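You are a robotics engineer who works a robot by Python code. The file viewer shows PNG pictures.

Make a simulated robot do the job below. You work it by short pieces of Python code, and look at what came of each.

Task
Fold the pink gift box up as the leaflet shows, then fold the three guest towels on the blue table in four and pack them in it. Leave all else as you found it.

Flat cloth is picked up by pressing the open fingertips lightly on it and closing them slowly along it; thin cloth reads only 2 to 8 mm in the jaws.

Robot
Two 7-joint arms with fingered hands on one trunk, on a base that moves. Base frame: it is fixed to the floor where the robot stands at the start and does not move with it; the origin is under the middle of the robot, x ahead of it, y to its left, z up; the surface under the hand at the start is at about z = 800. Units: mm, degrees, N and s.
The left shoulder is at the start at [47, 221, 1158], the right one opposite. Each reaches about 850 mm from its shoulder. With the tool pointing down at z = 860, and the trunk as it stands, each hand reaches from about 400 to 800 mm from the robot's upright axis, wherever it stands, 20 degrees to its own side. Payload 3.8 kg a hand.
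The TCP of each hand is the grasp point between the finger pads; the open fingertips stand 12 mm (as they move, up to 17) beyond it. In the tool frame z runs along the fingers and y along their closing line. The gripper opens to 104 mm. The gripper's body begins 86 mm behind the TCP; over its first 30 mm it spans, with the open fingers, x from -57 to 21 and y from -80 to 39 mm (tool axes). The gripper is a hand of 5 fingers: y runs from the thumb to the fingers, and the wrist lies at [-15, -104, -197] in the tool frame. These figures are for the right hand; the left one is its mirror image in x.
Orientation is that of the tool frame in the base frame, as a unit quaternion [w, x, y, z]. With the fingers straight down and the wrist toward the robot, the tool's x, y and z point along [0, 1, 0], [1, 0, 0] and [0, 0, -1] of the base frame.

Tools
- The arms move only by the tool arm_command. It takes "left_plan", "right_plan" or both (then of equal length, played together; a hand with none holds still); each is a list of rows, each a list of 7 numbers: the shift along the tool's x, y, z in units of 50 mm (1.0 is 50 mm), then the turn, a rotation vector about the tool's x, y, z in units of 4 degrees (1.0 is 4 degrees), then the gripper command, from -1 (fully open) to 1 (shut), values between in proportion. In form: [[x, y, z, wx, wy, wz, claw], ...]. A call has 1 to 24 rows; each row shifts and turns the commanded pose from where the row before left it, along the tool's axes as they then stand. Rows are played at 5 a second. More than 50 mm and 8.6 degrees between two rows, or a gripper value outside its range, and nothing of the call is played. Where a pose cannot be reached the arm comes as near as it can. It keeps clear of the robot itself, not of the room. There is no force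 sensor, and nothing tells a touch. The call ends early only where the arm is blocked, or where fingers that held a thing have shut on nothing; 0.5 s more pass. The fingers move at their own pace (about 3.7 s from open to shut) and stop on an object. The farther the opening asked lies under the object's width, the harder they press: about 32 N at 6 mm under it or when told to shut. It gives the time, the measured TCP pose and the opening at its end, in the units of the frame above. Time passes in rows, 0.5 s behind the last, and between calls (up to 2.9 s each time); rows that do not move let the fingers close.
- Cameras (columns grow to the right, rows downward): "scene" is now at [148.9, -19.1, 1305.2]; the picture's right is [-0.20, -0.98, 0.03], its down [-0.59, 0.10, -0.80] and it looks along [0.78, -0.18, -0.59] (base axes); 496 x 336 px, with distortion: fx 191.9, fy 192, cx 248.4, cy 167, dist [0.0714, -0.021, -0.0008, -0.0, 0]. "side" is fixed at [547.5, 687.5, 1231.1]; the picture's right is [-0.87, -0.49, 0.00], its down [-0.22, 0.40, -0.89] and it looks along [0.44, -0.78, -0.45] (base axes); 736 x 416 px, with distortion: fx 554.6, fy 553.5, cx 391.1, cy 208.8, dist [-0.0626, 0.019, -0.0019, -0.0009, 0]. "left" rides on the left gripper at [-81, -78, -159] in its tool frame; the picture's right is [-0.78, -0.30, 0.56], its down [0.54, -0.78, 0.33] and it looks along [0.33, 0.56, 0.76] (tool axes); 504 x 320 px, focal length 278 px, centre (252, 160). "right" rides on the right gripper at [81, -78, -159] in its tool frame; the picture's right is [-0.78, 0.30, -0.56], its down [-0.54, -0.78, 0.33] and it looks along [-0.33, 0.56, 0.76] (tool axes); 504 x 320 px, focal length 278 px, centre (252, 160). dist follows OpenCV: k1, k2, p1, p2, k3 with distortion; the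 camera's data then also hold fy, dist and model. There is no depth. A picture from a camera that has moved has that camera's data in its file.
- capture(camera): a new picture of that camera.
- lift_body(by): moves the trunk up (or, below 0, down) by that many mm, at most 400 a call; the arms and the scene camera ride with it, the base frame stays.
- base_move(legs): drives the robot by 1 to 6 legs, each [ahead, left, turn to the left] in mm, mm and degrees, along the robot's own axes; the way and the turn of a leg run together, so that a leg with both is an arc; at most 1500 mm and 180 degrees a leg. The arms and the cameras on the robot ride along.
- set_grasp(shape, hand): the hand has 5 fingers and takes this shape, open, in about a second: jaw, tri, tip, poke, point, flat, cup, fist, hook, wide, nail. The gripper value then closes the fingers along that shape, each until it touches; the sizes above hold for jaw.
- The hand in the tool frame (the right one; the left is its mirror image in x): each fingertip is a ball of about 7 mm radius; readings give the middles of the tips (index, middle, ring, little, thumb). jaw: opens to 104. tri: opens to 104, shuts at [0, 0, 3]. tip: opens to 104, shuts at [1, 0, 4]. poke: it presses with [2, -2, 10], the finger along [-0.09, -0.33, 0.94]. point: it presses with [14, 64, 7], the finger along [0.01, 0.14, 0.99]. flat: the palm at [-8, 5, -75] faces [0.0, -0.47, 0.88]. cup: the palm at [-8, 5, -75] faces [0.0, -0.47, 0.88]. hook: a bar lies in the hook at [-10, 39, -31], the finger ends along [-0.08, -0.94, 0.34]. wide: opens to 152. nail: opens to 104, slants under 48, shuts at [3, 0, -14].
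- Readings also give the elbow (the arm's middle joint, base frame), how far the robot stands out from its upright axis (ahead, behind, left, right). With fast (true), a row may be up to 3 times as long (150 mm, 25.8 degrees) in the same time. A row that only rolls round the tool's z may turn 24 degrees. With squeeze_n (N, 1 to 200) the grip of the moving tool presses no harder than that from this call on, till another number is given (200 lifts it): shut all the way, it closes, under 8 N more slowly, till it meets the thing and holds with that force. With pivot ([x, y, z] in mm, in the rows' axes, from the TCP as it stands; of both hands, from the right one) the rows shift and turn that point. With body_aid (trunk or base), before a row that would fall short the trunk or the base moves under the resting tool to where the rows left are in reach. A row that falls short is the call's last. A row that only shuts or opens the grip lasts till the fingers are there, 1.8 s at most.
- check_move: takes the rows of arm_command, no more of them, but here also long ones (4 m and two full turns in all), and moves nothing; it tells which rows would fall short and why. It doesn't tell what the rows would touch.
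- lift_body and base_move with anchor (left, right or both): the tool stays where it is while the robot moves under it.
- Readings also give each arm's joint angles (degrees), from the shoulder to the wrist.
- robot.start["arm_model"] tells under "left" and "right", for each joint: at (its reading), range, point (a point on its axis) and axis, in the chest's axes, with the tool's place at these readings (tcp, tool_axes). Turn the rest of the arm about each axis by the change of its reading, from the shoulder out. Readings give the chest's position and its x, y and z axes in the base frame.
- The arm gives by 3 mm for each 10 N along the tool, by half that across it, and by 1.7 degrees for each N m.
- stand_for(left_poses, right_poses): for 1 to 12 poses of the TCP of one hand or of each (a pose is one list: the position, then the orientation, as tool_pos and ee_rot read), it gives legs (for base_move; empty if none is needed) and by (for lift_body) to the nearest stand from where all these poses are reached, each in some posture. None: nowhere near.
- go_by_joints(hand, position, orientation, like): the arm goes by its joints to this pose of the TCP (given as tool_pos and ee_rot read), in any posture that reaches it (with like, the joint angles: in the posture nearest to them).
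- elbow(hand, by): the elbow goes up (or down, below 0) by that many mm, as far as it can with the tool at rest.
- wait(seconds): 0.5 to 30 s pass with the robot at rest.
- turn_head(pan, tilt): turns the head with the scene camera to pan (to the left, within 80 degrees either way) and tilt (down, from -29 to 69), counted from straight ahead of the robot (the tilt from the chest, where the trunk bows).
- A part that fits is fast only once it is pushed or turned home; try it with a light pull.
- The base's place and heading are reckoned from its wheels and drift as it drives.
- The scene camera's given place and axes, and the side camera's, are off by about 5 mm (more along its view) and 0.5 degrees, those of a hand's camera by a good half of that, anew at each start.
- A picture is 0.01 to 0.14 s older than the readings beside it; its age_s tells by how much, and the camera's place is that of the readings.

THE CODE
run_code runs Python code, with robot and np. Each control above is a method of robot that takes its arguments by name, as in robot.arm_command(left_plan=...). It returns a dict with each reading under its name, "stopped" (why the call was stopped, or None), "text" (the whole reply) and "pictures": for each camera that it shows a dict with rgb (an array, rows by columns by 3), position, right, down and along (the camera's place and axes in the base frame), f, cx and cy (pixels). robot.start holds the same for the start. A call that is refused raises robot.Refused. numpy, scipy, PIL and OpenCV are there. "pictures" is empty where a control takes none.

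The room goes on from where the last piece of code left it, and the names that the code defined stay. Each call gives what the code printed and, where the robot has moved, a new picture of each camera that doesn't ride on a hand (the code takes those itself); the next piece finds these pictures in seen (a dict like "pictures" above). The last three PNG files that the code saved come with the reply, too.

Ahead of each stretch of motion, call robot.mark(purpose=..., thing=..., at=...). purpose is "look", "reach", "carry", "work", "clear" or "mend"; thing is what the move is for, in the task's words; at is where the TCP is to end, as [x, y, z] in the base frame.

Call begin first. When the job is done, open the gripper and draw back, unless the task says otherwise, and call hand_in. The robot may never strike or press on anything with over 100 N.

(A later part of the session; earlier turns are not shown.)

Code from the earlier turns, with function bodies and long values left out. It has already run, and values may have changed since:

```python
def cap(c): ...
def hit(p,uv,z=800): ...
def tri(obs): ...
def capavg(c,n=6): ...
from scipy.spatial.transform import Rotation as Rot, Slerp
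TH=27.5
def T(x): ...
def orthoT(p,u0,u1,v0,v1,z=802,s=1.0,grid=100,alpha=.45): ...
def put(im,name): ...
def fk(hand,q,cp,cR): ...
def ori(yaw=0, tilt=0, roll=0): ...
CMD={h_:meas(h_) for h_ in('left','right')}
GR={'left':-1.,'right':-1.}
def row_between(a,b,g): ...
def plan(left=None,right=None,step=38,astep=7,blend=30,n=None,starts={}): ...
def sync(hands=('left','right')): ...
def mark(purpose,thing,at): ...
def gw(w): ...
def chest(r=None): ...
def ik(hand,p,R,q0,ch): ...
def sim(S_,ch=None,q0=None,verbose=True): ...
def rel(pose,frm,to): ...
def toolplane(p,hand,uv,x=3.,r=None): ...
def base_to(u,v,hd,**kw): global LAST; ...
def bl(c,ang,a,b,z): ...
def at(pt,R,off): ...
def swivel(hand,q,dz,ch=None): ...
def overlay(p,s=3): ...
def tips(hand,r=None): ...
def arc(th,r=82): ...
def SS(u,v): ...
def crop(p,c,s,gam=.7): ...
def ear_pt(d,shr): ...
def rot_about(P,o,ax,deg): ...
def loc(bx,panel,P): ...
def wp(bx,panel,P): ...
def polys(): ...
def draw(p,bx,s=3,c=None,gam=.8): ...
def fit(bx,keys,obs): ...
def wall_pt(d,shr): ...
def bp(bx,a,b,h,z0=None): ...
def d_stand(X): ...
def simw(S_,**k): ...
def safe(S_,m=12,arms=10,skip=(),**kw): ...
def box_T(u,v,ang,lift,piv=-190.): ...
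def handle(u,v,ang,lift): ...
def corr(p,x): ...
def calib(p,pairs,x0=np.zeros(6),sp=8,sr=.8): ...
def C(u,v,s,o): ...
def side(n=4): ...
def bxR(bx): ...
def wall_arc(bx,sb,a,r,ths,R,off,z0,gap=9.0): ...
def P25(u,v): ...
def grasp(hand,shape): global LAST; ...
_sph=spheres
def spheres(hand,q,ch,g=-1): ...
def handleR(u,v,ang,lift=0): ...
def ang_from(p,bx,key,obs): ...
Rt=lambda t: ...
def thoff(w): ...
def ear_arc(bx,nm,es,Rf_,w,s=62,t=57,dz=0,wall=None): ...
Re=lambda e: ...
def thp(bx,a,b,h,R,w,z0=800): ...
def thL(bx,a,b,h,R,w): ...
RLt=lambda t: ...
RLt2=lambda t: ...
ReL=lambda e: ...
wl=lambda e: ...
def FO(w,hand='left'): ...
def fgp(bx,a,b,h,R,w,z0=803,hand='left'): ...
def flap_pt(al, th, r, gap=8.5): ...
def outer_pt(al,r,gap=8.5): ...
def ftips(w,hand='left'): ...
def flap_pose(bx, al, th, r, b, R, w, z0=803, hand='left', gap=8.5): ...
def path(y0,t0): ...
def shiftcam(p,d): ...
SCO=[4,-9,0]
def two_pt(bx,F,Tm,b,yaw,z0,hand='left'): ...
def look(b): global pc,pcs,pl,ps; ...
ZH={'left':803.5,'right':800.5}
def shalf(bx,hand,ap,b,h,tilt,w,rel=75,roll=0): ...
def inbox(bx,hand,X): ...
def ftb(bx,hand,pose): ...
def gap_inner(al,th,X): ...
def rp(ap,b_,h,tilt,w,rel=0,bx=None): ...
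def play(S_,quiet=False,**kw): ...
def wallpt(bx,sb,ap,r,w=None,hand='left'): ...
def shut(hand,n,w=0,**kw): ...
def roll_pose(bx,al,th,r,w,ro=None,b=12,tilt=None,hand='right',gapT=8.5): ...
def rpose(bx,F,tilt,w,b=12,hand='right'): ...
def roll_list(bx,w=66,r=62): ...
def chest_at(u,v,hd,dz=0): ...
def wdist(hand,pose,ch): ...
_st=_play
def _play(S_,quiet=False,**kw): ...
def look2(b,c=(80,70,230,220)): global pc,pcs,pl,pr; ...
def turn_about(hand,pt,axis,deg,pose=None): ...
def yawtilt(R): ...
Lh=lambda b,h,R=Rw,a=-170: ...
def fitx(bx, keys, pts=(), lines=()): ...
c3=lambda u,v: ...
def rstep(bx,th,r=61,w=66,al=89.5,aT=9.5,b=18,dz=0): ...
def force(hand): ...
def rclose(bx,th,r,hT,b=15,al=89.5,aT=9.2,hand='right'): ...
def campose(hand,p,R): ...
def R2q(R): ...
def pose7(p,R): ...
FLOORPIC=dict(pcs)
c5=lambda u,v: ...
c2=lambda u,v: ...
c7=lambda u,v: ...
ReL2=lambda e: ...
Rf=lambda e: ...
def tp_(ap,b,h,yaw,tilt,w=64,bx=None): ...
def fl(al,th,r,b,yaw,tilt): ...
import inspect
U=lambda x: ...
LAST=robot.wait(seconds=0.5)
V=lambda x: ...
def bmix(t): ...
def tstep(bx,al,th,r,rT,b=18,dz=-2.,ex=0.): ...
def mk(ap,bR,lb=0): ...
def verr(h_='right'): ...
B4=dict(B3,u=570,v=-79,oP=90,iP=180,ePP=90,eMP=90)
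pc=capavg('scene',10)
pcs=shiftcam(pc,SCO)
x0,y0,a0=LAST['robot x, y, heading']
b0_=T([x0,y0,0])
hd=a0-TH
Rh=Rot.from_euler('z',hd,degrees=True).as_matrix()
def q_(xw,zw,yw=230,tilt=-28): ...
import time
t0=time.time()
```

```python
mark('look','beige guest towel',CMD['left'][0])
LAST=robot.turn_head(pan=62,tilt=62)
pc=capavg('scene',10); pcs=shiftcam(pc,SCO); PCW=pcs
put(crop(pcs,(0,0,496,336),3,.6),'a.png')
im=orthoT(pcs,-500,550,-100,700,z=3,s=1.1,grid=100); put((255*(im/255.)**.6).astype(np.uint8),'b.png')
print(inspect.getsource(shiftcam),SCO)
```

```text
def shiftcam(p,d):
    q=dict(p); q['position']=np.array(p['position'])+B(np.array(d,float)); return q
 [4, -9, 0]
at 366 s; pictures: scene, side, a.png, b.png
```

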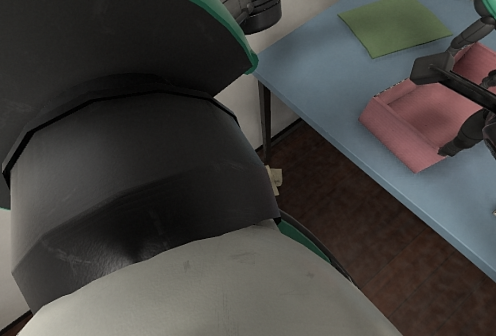

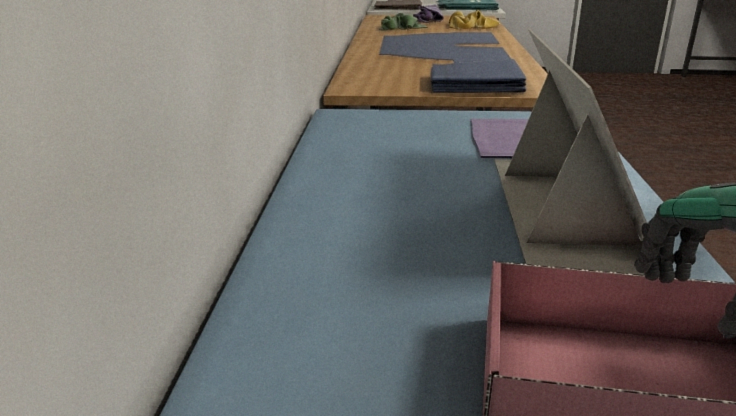

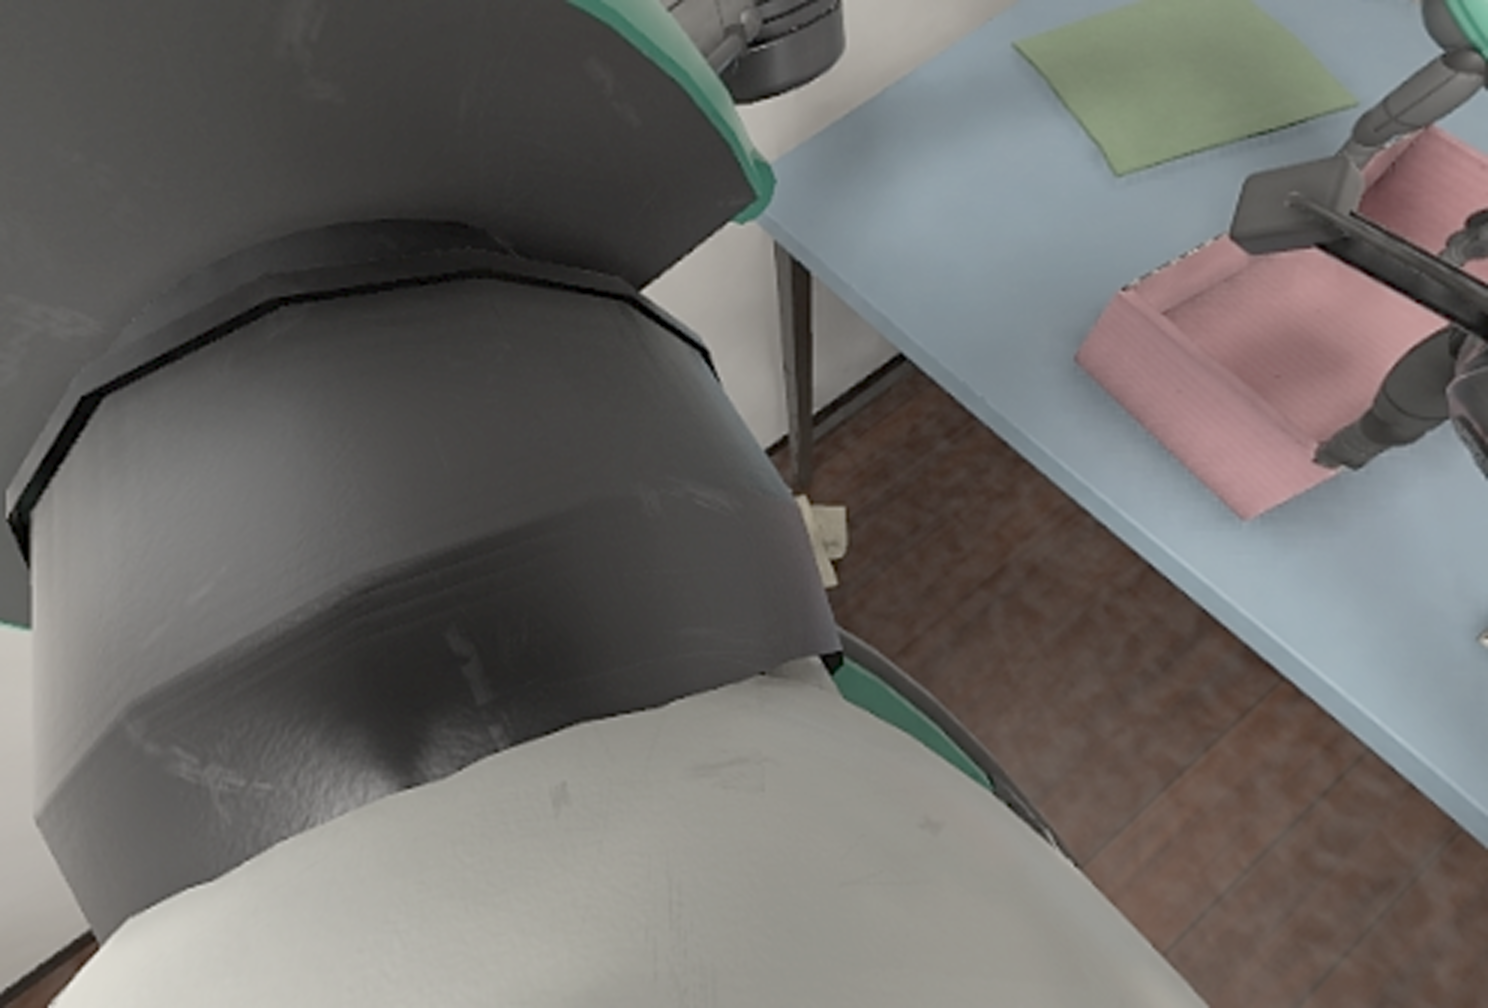

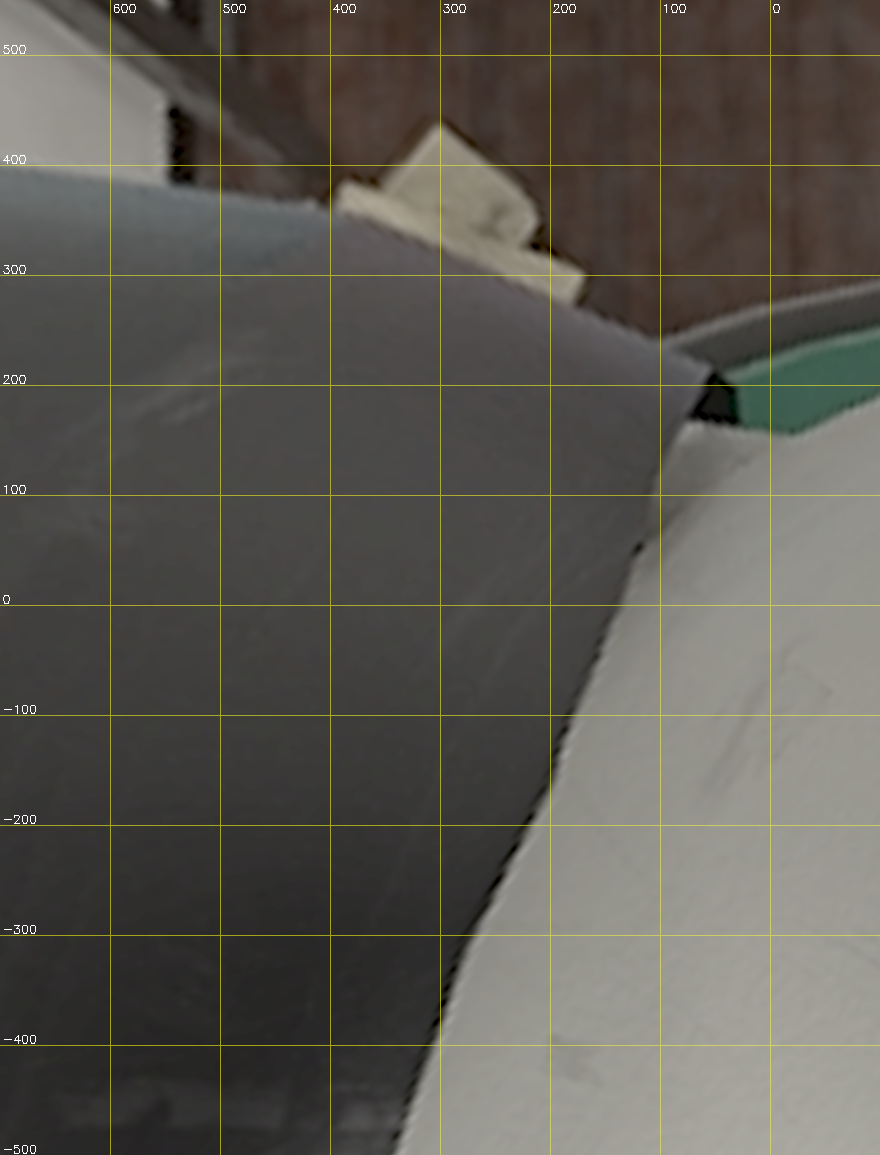

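```python
mark('mend','beige guest towel',CMD['left'][0]+[-110,25,0])
LAST=robot.turn_head(pan=8,tilt=50)
base_to(-170,-100,-8.1)
pl=cap('left'); pr=cap('right'); pc=capavg('scene',10); pcs=shiftcam(pc,SCO); PC2=pcs
put(draw(pl,B4,3),'a.png'); put(draw(pr,B4,3),'b.png')
im=orthoT(pcs,-100,650,50,750,z=3,s=1.4,grid=100); put((255*(im/255.)**.6).astype(np.uint8),'c.png')
```

```text
leg [-113.4    9.3] 0.0
base [-175.  -101.9    0. ] -8.4 None [640.0, 350.0, 490.0, 340.0]
left tcp [421.1 -27.3 940.4] err [0. 0. 0.] 0.0 w 61.1 elb [ 143.  270. 1091.] q [76, 46, -63, 81, 101, -69, -44]
right tcp [ 277.9 -102.3  957. ] err [0. 0. 0.] 0.0 w 49.1 elb [  74. -415. 1004.] q [63, 16, -68, 120, 15, -102, 67]
at 369 s; pictures: scene, side, a.png, b.png, c.png
```

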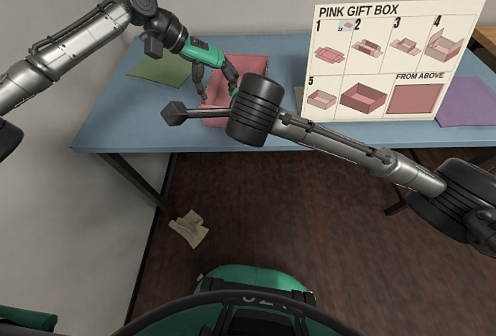

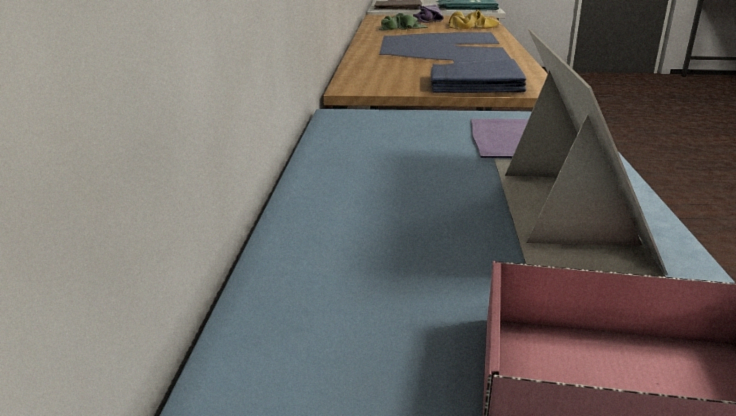

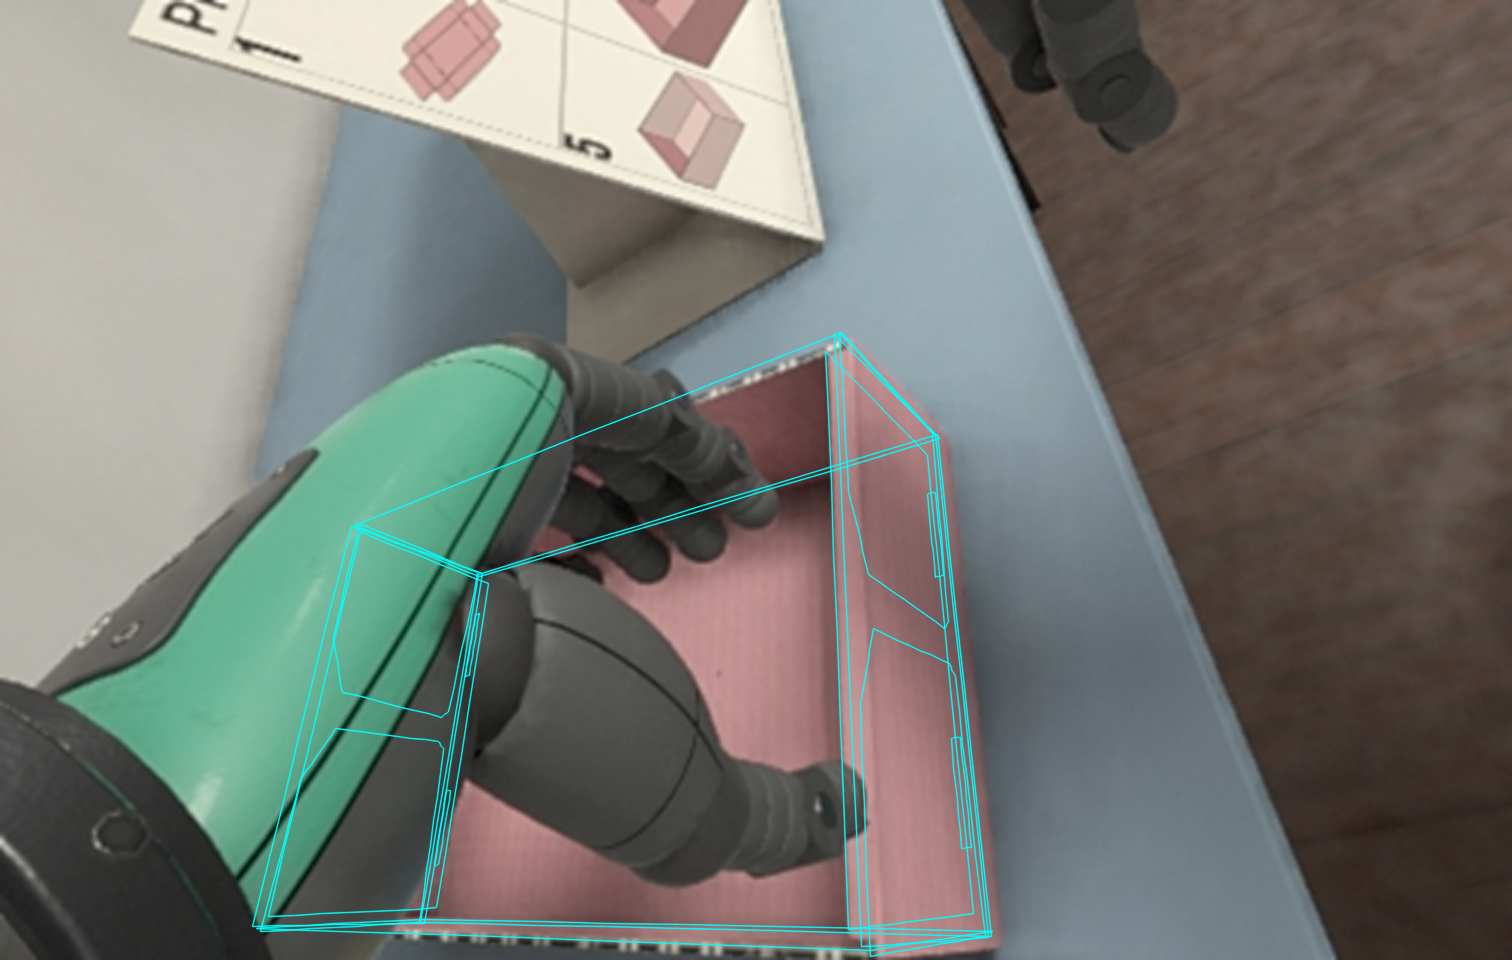

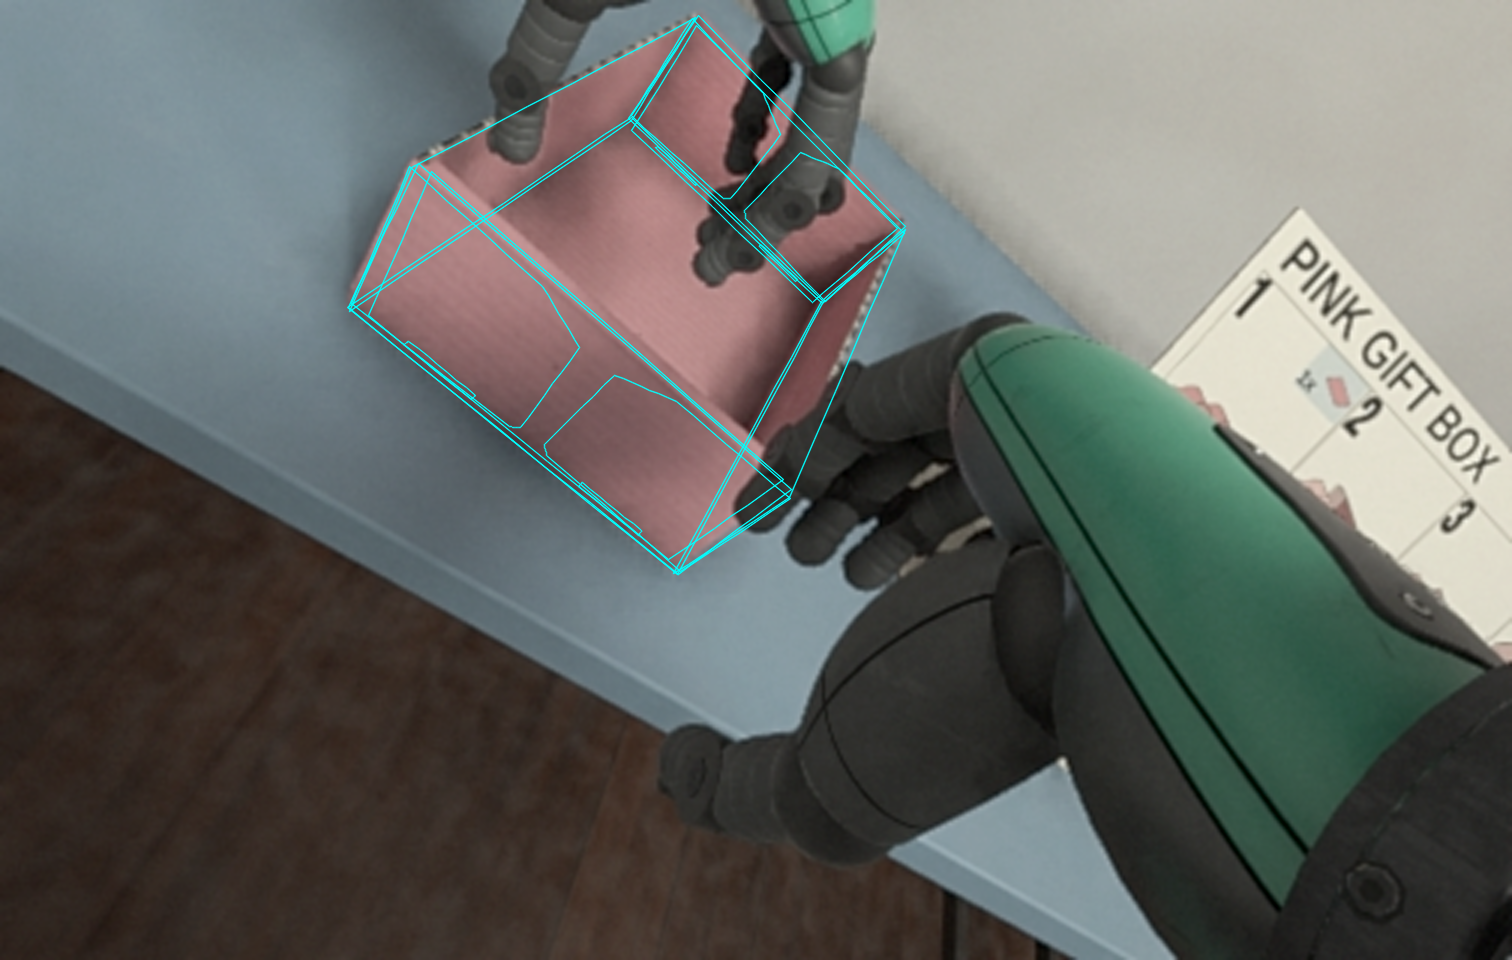

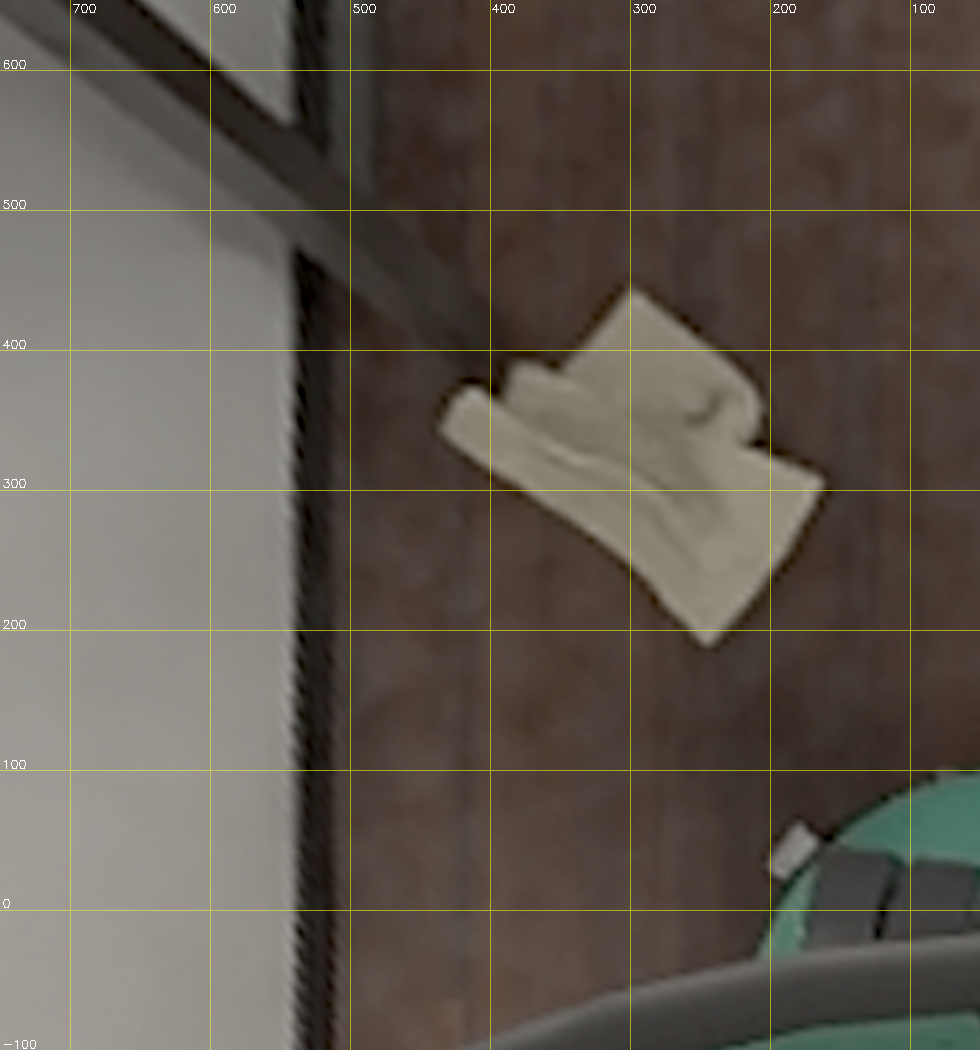

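```python
BL=dict(B4,u=567.5,v=-77.5)
B5=dict(B4,u=386,v=-22,ang=45)
def lpose(bx,h,w,b=8,tilt=3): return (bp(bx,144.5,b,h,ZH['left']),ori(bx['ang']-90,tilt),gw(w))
def gpose(bx,ins,w,a=0,dh=0,tilt=90):
    # right hand across the long (P) wall: thumb under the bottom, fingers over the rim; ins = depth of the thumb's centre inside the wall's outer face
    R=ori(bx['ang'],tilt); p=bp(bx,a,93.5-ins+2.5,42+dh,ZH['right']); return (p,R,gw(w))
pre=gpose(B5,-62,104,a=11); print(pre[0],gpose(B5,9,104,a=11)[0])
WR=[(CMD['right'][0]+[-15,-50,-15],ori(15,40),gw(70)),pre]
WL=[(CMD['left'][0]+[10,0,0],ori(-62,3),gw(55)),lpose(BL,118,46),lpose(BL,58,40)]
SR=plan(right=WR,step=30,astep=7.5,blend=40)['right']; SL=plan(left=WL,step=25,astep=7.5,blend=25)['left']; print(len(SR),len(SL))
def pad(L,n,front=0,hand=None): 
    st=(CMD[hand][0],CMD[hand][1],GR[hand]); L=[st]*front+L; return L+[L[-1]]*(n-len(L))
n=max(len(SR),len(SL)+3); S23={'right':pad(SR,n,0,'right'),'left':pad(SL,n,n-len(SL),'left')}
q=sim(S23)
def bint(b0,b1,t): return dict(b0,**{k:b0[k]+(b1[k]-b0[k])*t for k in('u','v','ang')})
SP_=plan(left=[lpose(bint(BL,B5,t),58,0) for t in (.25,.5,.75,1)],step=22,astep=4,blend=20,starts={'left':lpose(BL,58,0)})
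q=sim(SP_,q0=q); print([x[0].round() for x in SP_['left']][::3])
SG_=plan(right=[gpose(B5,9,104,a=11)],step=15,starts={'right':pre}); q=sim(SG_,q0=q)
print(robot.check_move(left_plan=[row_between(a,b,0) for a,b in zip([CMD['left']]+S23['left'],S23['left'])],right_plan=[row_between(a,b,0) for a,b in zip([CMD['right']]+S23['right'],S23['right'])])['text'][:500])
```

```text
[ 266.49895398 -125.94469683  842.5       ] [316.70353544 -75.74011537 842.5       ]
13 13
16 rows {'left ik': (0, 15, ''), 'left stand': (201, 15, 'fing'), 'left table': (127, 15, 'knuck'), 'left wall': (125, 7, 'upper'), 'right ik': (0, 15, ''), 'right stand': (207, 12, 'fing'), 'right table': (107, 12, 'knuck'), 'right wall': (478, 0, 'cam'), 'arms': (99, 15, 'cam/fing')}
   right [  44.   32.  -93.   79. -127.  -73.  171.] elbow [ -23. -475.  945.]
   left [ 73.  42. -77. 100.  37. -68.  62.] elbow [ 146.  254. 1065.]
11 rows {'left ik': (0, 10, ''), 'left stand': (212, 0, 'fing'), 'left table': (127, 0, 'knuck'), 'left wall': (21, 10, 'upper'), 'arms': (112, 1, 'thumb/fing')}
   left [ 68.  87. -80. 128.  70. -36.  10.] elbow [ -13.  394. 1141.]
[array([414., -55., 862.]), array([368., -13., 862.]), array([323.,  30., 862.]), array([284.,  68., 862.])]
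6 rows {'right ik': (0, 5, ''), 'right stand': (185, 5, 'knuck'), 'right table': (65, 5, 'knuck'), 'right wall': (531, 5, 'fing'), 'arms': (93, 5, 'fing/fing')}
   right [  53.   19. -102.   66. -116.  -75.  171.] elbow [  28. -419.  952.]
every row is in reach
left fingertips at the last pose, as now bent (base frame): [[442.0, 146.0, 860.0], [436.0, 162.0, 860.0], [432.0, 178.0, 864.0], [426.0, 191.0, 875.0], [369.0, 128.0, 857.0]]
right fingertips at the last pose, as now bent (base frame): [[289.0, 16.0, 875.0], [306.0, 11.0, 875.0], [321.0, 2.0, 876.0], [330.0, -13.0, 877.0], [295.0, 14.0, 810.0]]
at 369 s; pictures: scene, side
```

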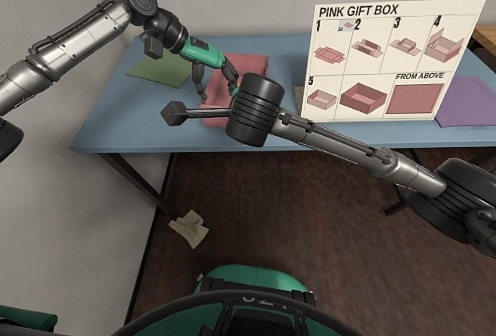

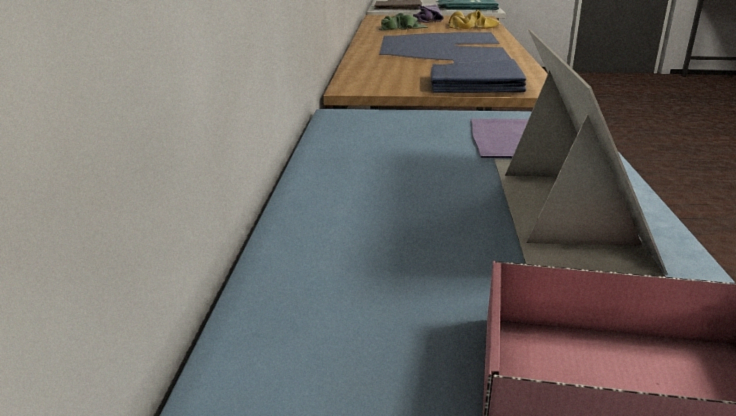

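```python
ch=chest(); G=gpose(B5,9,104,a=11)
for q0 in ([10,20,-50,80,20,70,10],[0,10,-20,80,-30,70,40],[20,30,-60,80,60,70,-10]):
    q,e=ik('right',G[0],G[1],q0,ch); print(q.round(),round(e,1),fk('right',q,*ch)[2][3].round())
for via in (ori(50,50),ori(45,45),ori(40,35),ori(55,40)):
  for dv in ([-10,-70,-30],[-20,-40,-40]):
    WR=[(CMD['right'][0]+dv,via,gw(80)),pre]
    S={'right':plan(right=WR,step=30,astep=7.5,blend=30)['right']+SG_['right']}
    q=sim(S,verbose=False); print(np.round(yawtilt(via)),dv,len(S['right']),q['right'].round())
```

```text
[ 25.  13. -54.  66.  14.  60.  11.] 0.2 [ -61. -382.  887.]
[ 12.  -4. -21.  66. -30.  63.  33.] 0.0 [-104. -299.  871.]
[ 37.  18. -76.  66.  39.  65.  -0.] 0.1 [ -21. -411.  913.]
[50. 50.] [-10, -70, -30] 21 [ 14.  -0. -28.  66. -21.  61.  29.]
[50. 50.] [-20, -40, -40] 21 [ 12.  -4. -22.  66. -29.  63.  33.]
[45. 45.] [-10, -70, -30] 21 [ 13.  -3. -24.  66. -27.  62.  32.]
[45. 45.] [-20, -40, -40] 21 [ 11.  -6. -19.  66. -34.  64.  35.]
[40. 35.] [-10, -70, -30] 21 [ 13.  -3. -24.  66. -27.  62.  32.]
[40. 35.] [-20, -40, -40] 21 [ 11.  -6. -18.  66. -34.  64.  35.]
[55. 40.] [-10, -70, -30] 22 [ 24.  12. -52.  66.  11.  60.  13.]
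[55. 40.] [-20, -40, -40] 22 [ 19.   7. -41.  66.  -4.  59.  20.]
at 369 s; pictures: none, as the robot has not moved
```

```python
WR=[(CMD['right'][0]+[-10,-60,-30],ori(50,48),gw(80)),pre]
SR=plan(right=WR,step=30,astep=7.5,blend=30)['right']
n=max(len(SR),len(SL)+3); S23={'right':pad(SR,n,0,'right'),'left':pad(SL,n,n-len(SL),'left')}
mark('mend','pink gift box',S23['left'][-1][0])
safe(S23,m=10,arms=15)
pl=cap('left'); pr=cap('right')
put(draw(pl,BL,3),'a.png'); put(draw(pr,BL,3),'b.png')
```

```text
{}
left tcp [423.3 -62.9 861.4] err [-0.2 -0.1 -0.1] 0.3 w 40.6 elb [ 143.  253. 1060.] q [71, 42, -75, 100, 36, -69, 62]
right tcp [ 266.4 -126.1  843.1] err [-0.1 -0.2  0.6] 0.3 w 97.9 elb [-151. -367.  868.] q [5, 11, -29, 79, -15, 61, 29]
at 373 s; pictures: scene, side, a.png, b.png
```

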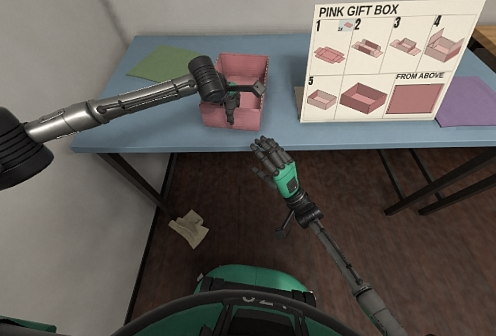

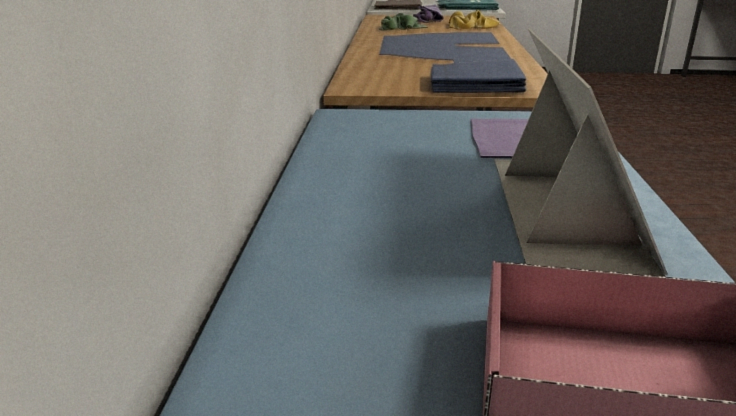

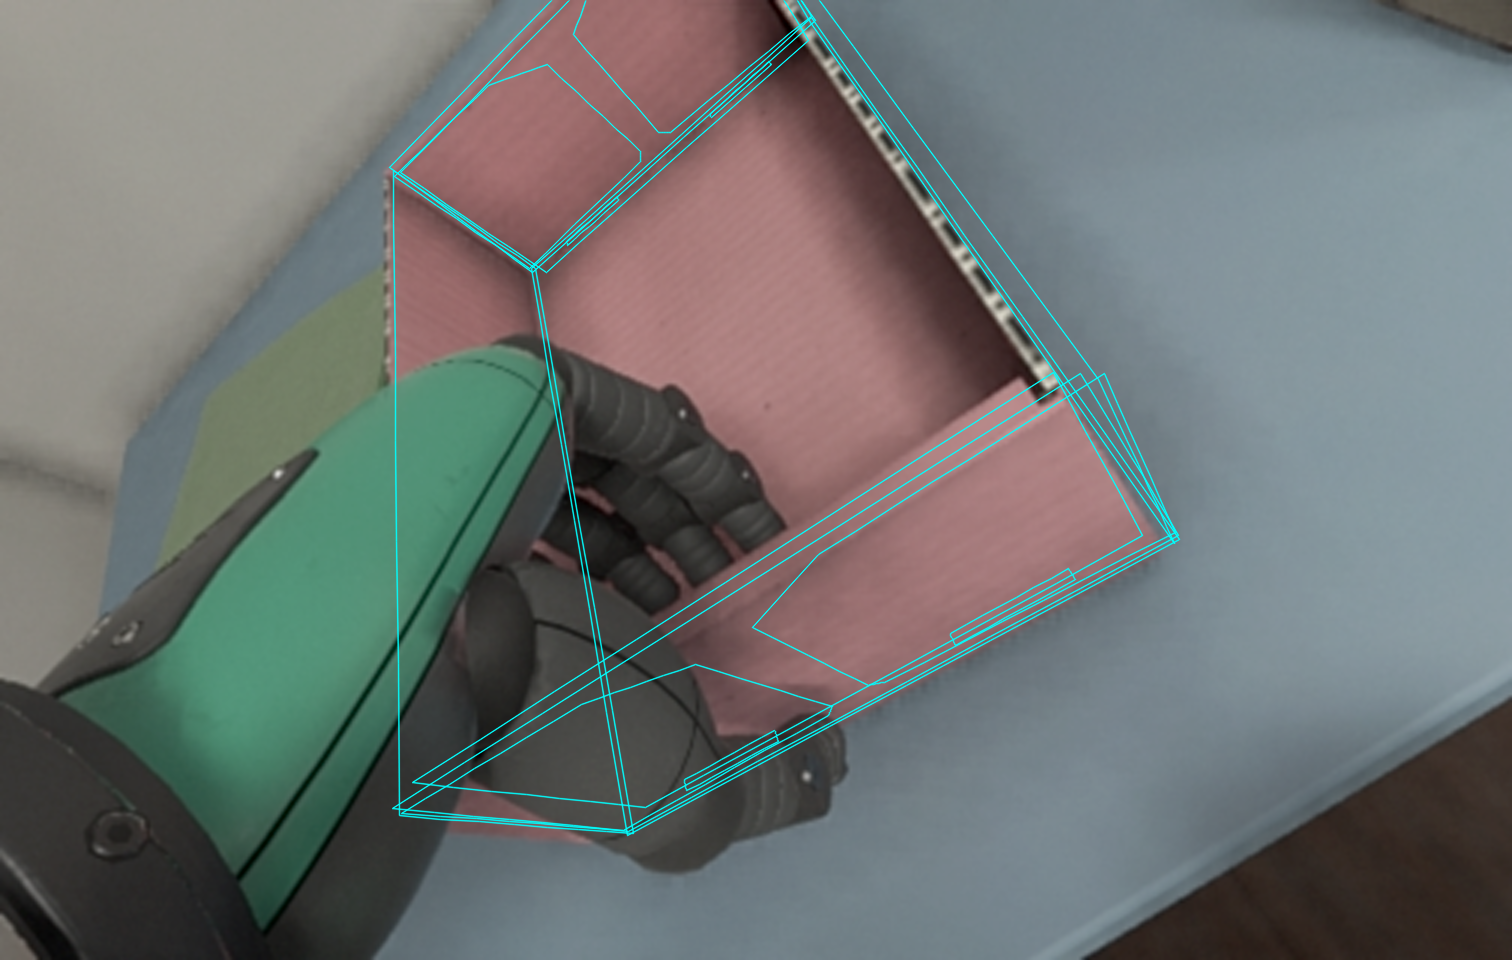

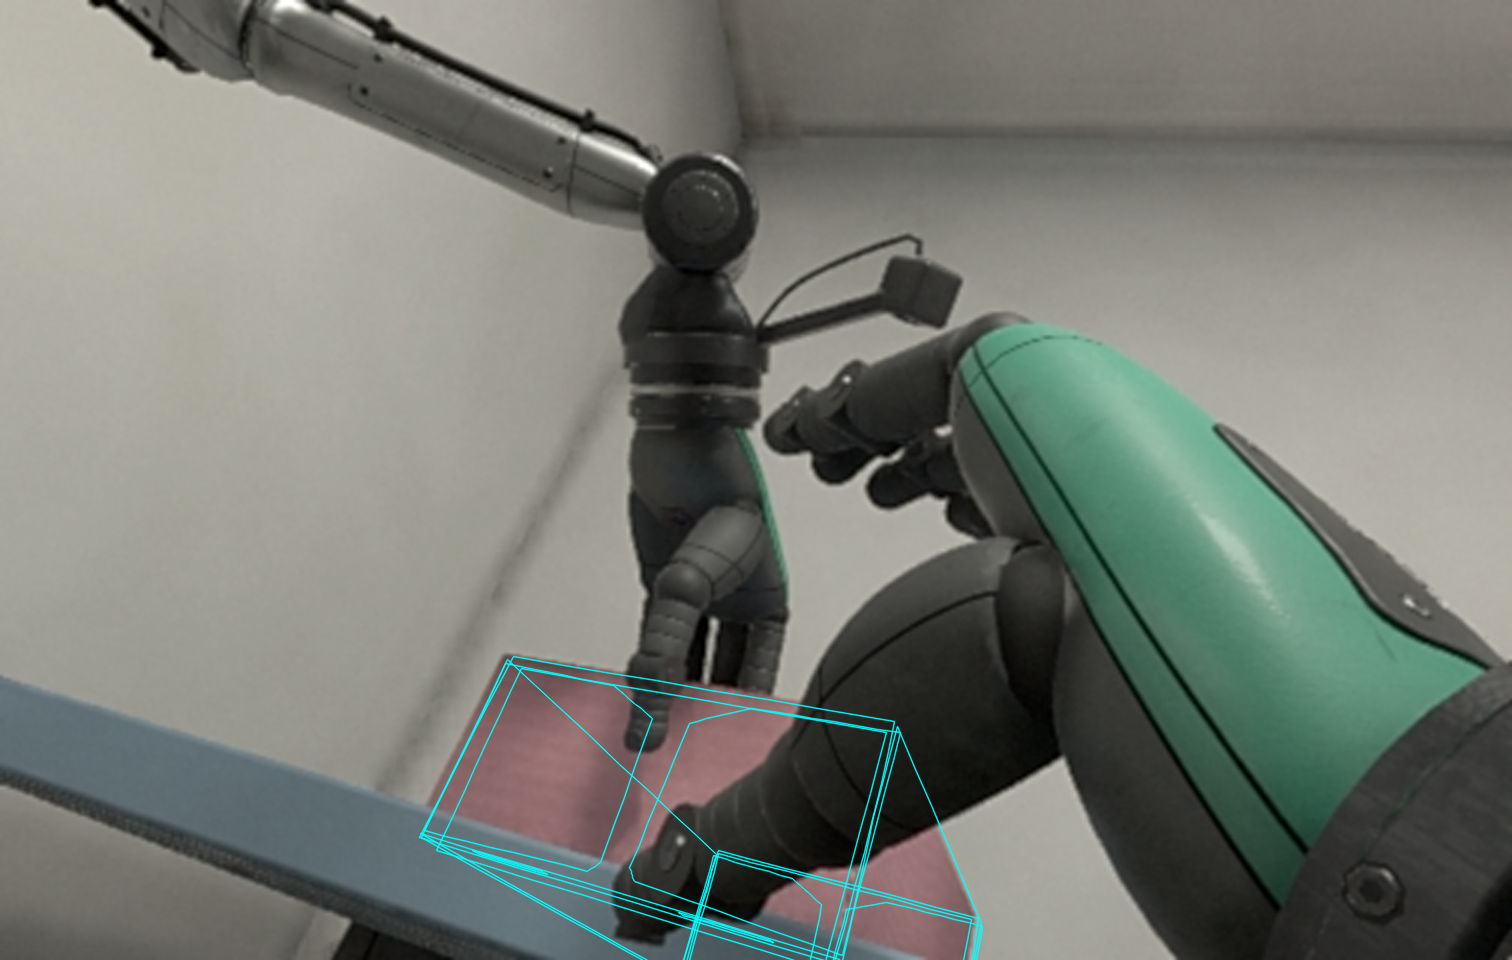

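```python
shut('left',16)
SP_=plan(left=[lpose(bint(BL,B5,t),58,0) for t in (.25,.5,.75,1)],step=20,astep=4,blend=20)
mark('mend','pink gift box',SP_['left'][-1][0])
safe(SP_,m=10,arms=15,squeeze_n=16)
pl=cap('left'); pr=cap('right'); pc=capavg('scene',4); pcs=shiftcam(pc,SCO)
put(draw(pl,B5,3),'a.png'); put(draw(pr,B5,3),'b.png'); put(draw(pcs,B5,7,(120,50,320,220)),'c.png')
```

```text
left tcp [423.  -62.9 861.6] err [-0.5 -0.2  0.1] 0.2 w 3.6 elb [ 143.  253. 1060.] q [71, 42, -75, 100, 36, -69, 61]
right tcp [ 266.2 -126.   843. ] err [-0.3 -0.   0.5] 0.2 w 97.9 elb [-151. -368.  868.] q [5, 11, -29, 79, -15, 61, 29]
{'left wall': 21}
left tcp [277.6  74.6 861.5] err [-0.5  0.1  0. ] 0.2 w 3.2 elb [ -14.  394. 1141.] q [64, 87, -77, 129, 69, -36, 10]
right tcp [ 266.3 -125.9  843. ] err [-0.2  0.1  0.5] 0.2 w 97.9 elb [-150. -367.  868.] q [5, 11, -29, 79, -15, 61, 29]
at 381 s; pictures: scene, side, a.png, b.png, c.png
```

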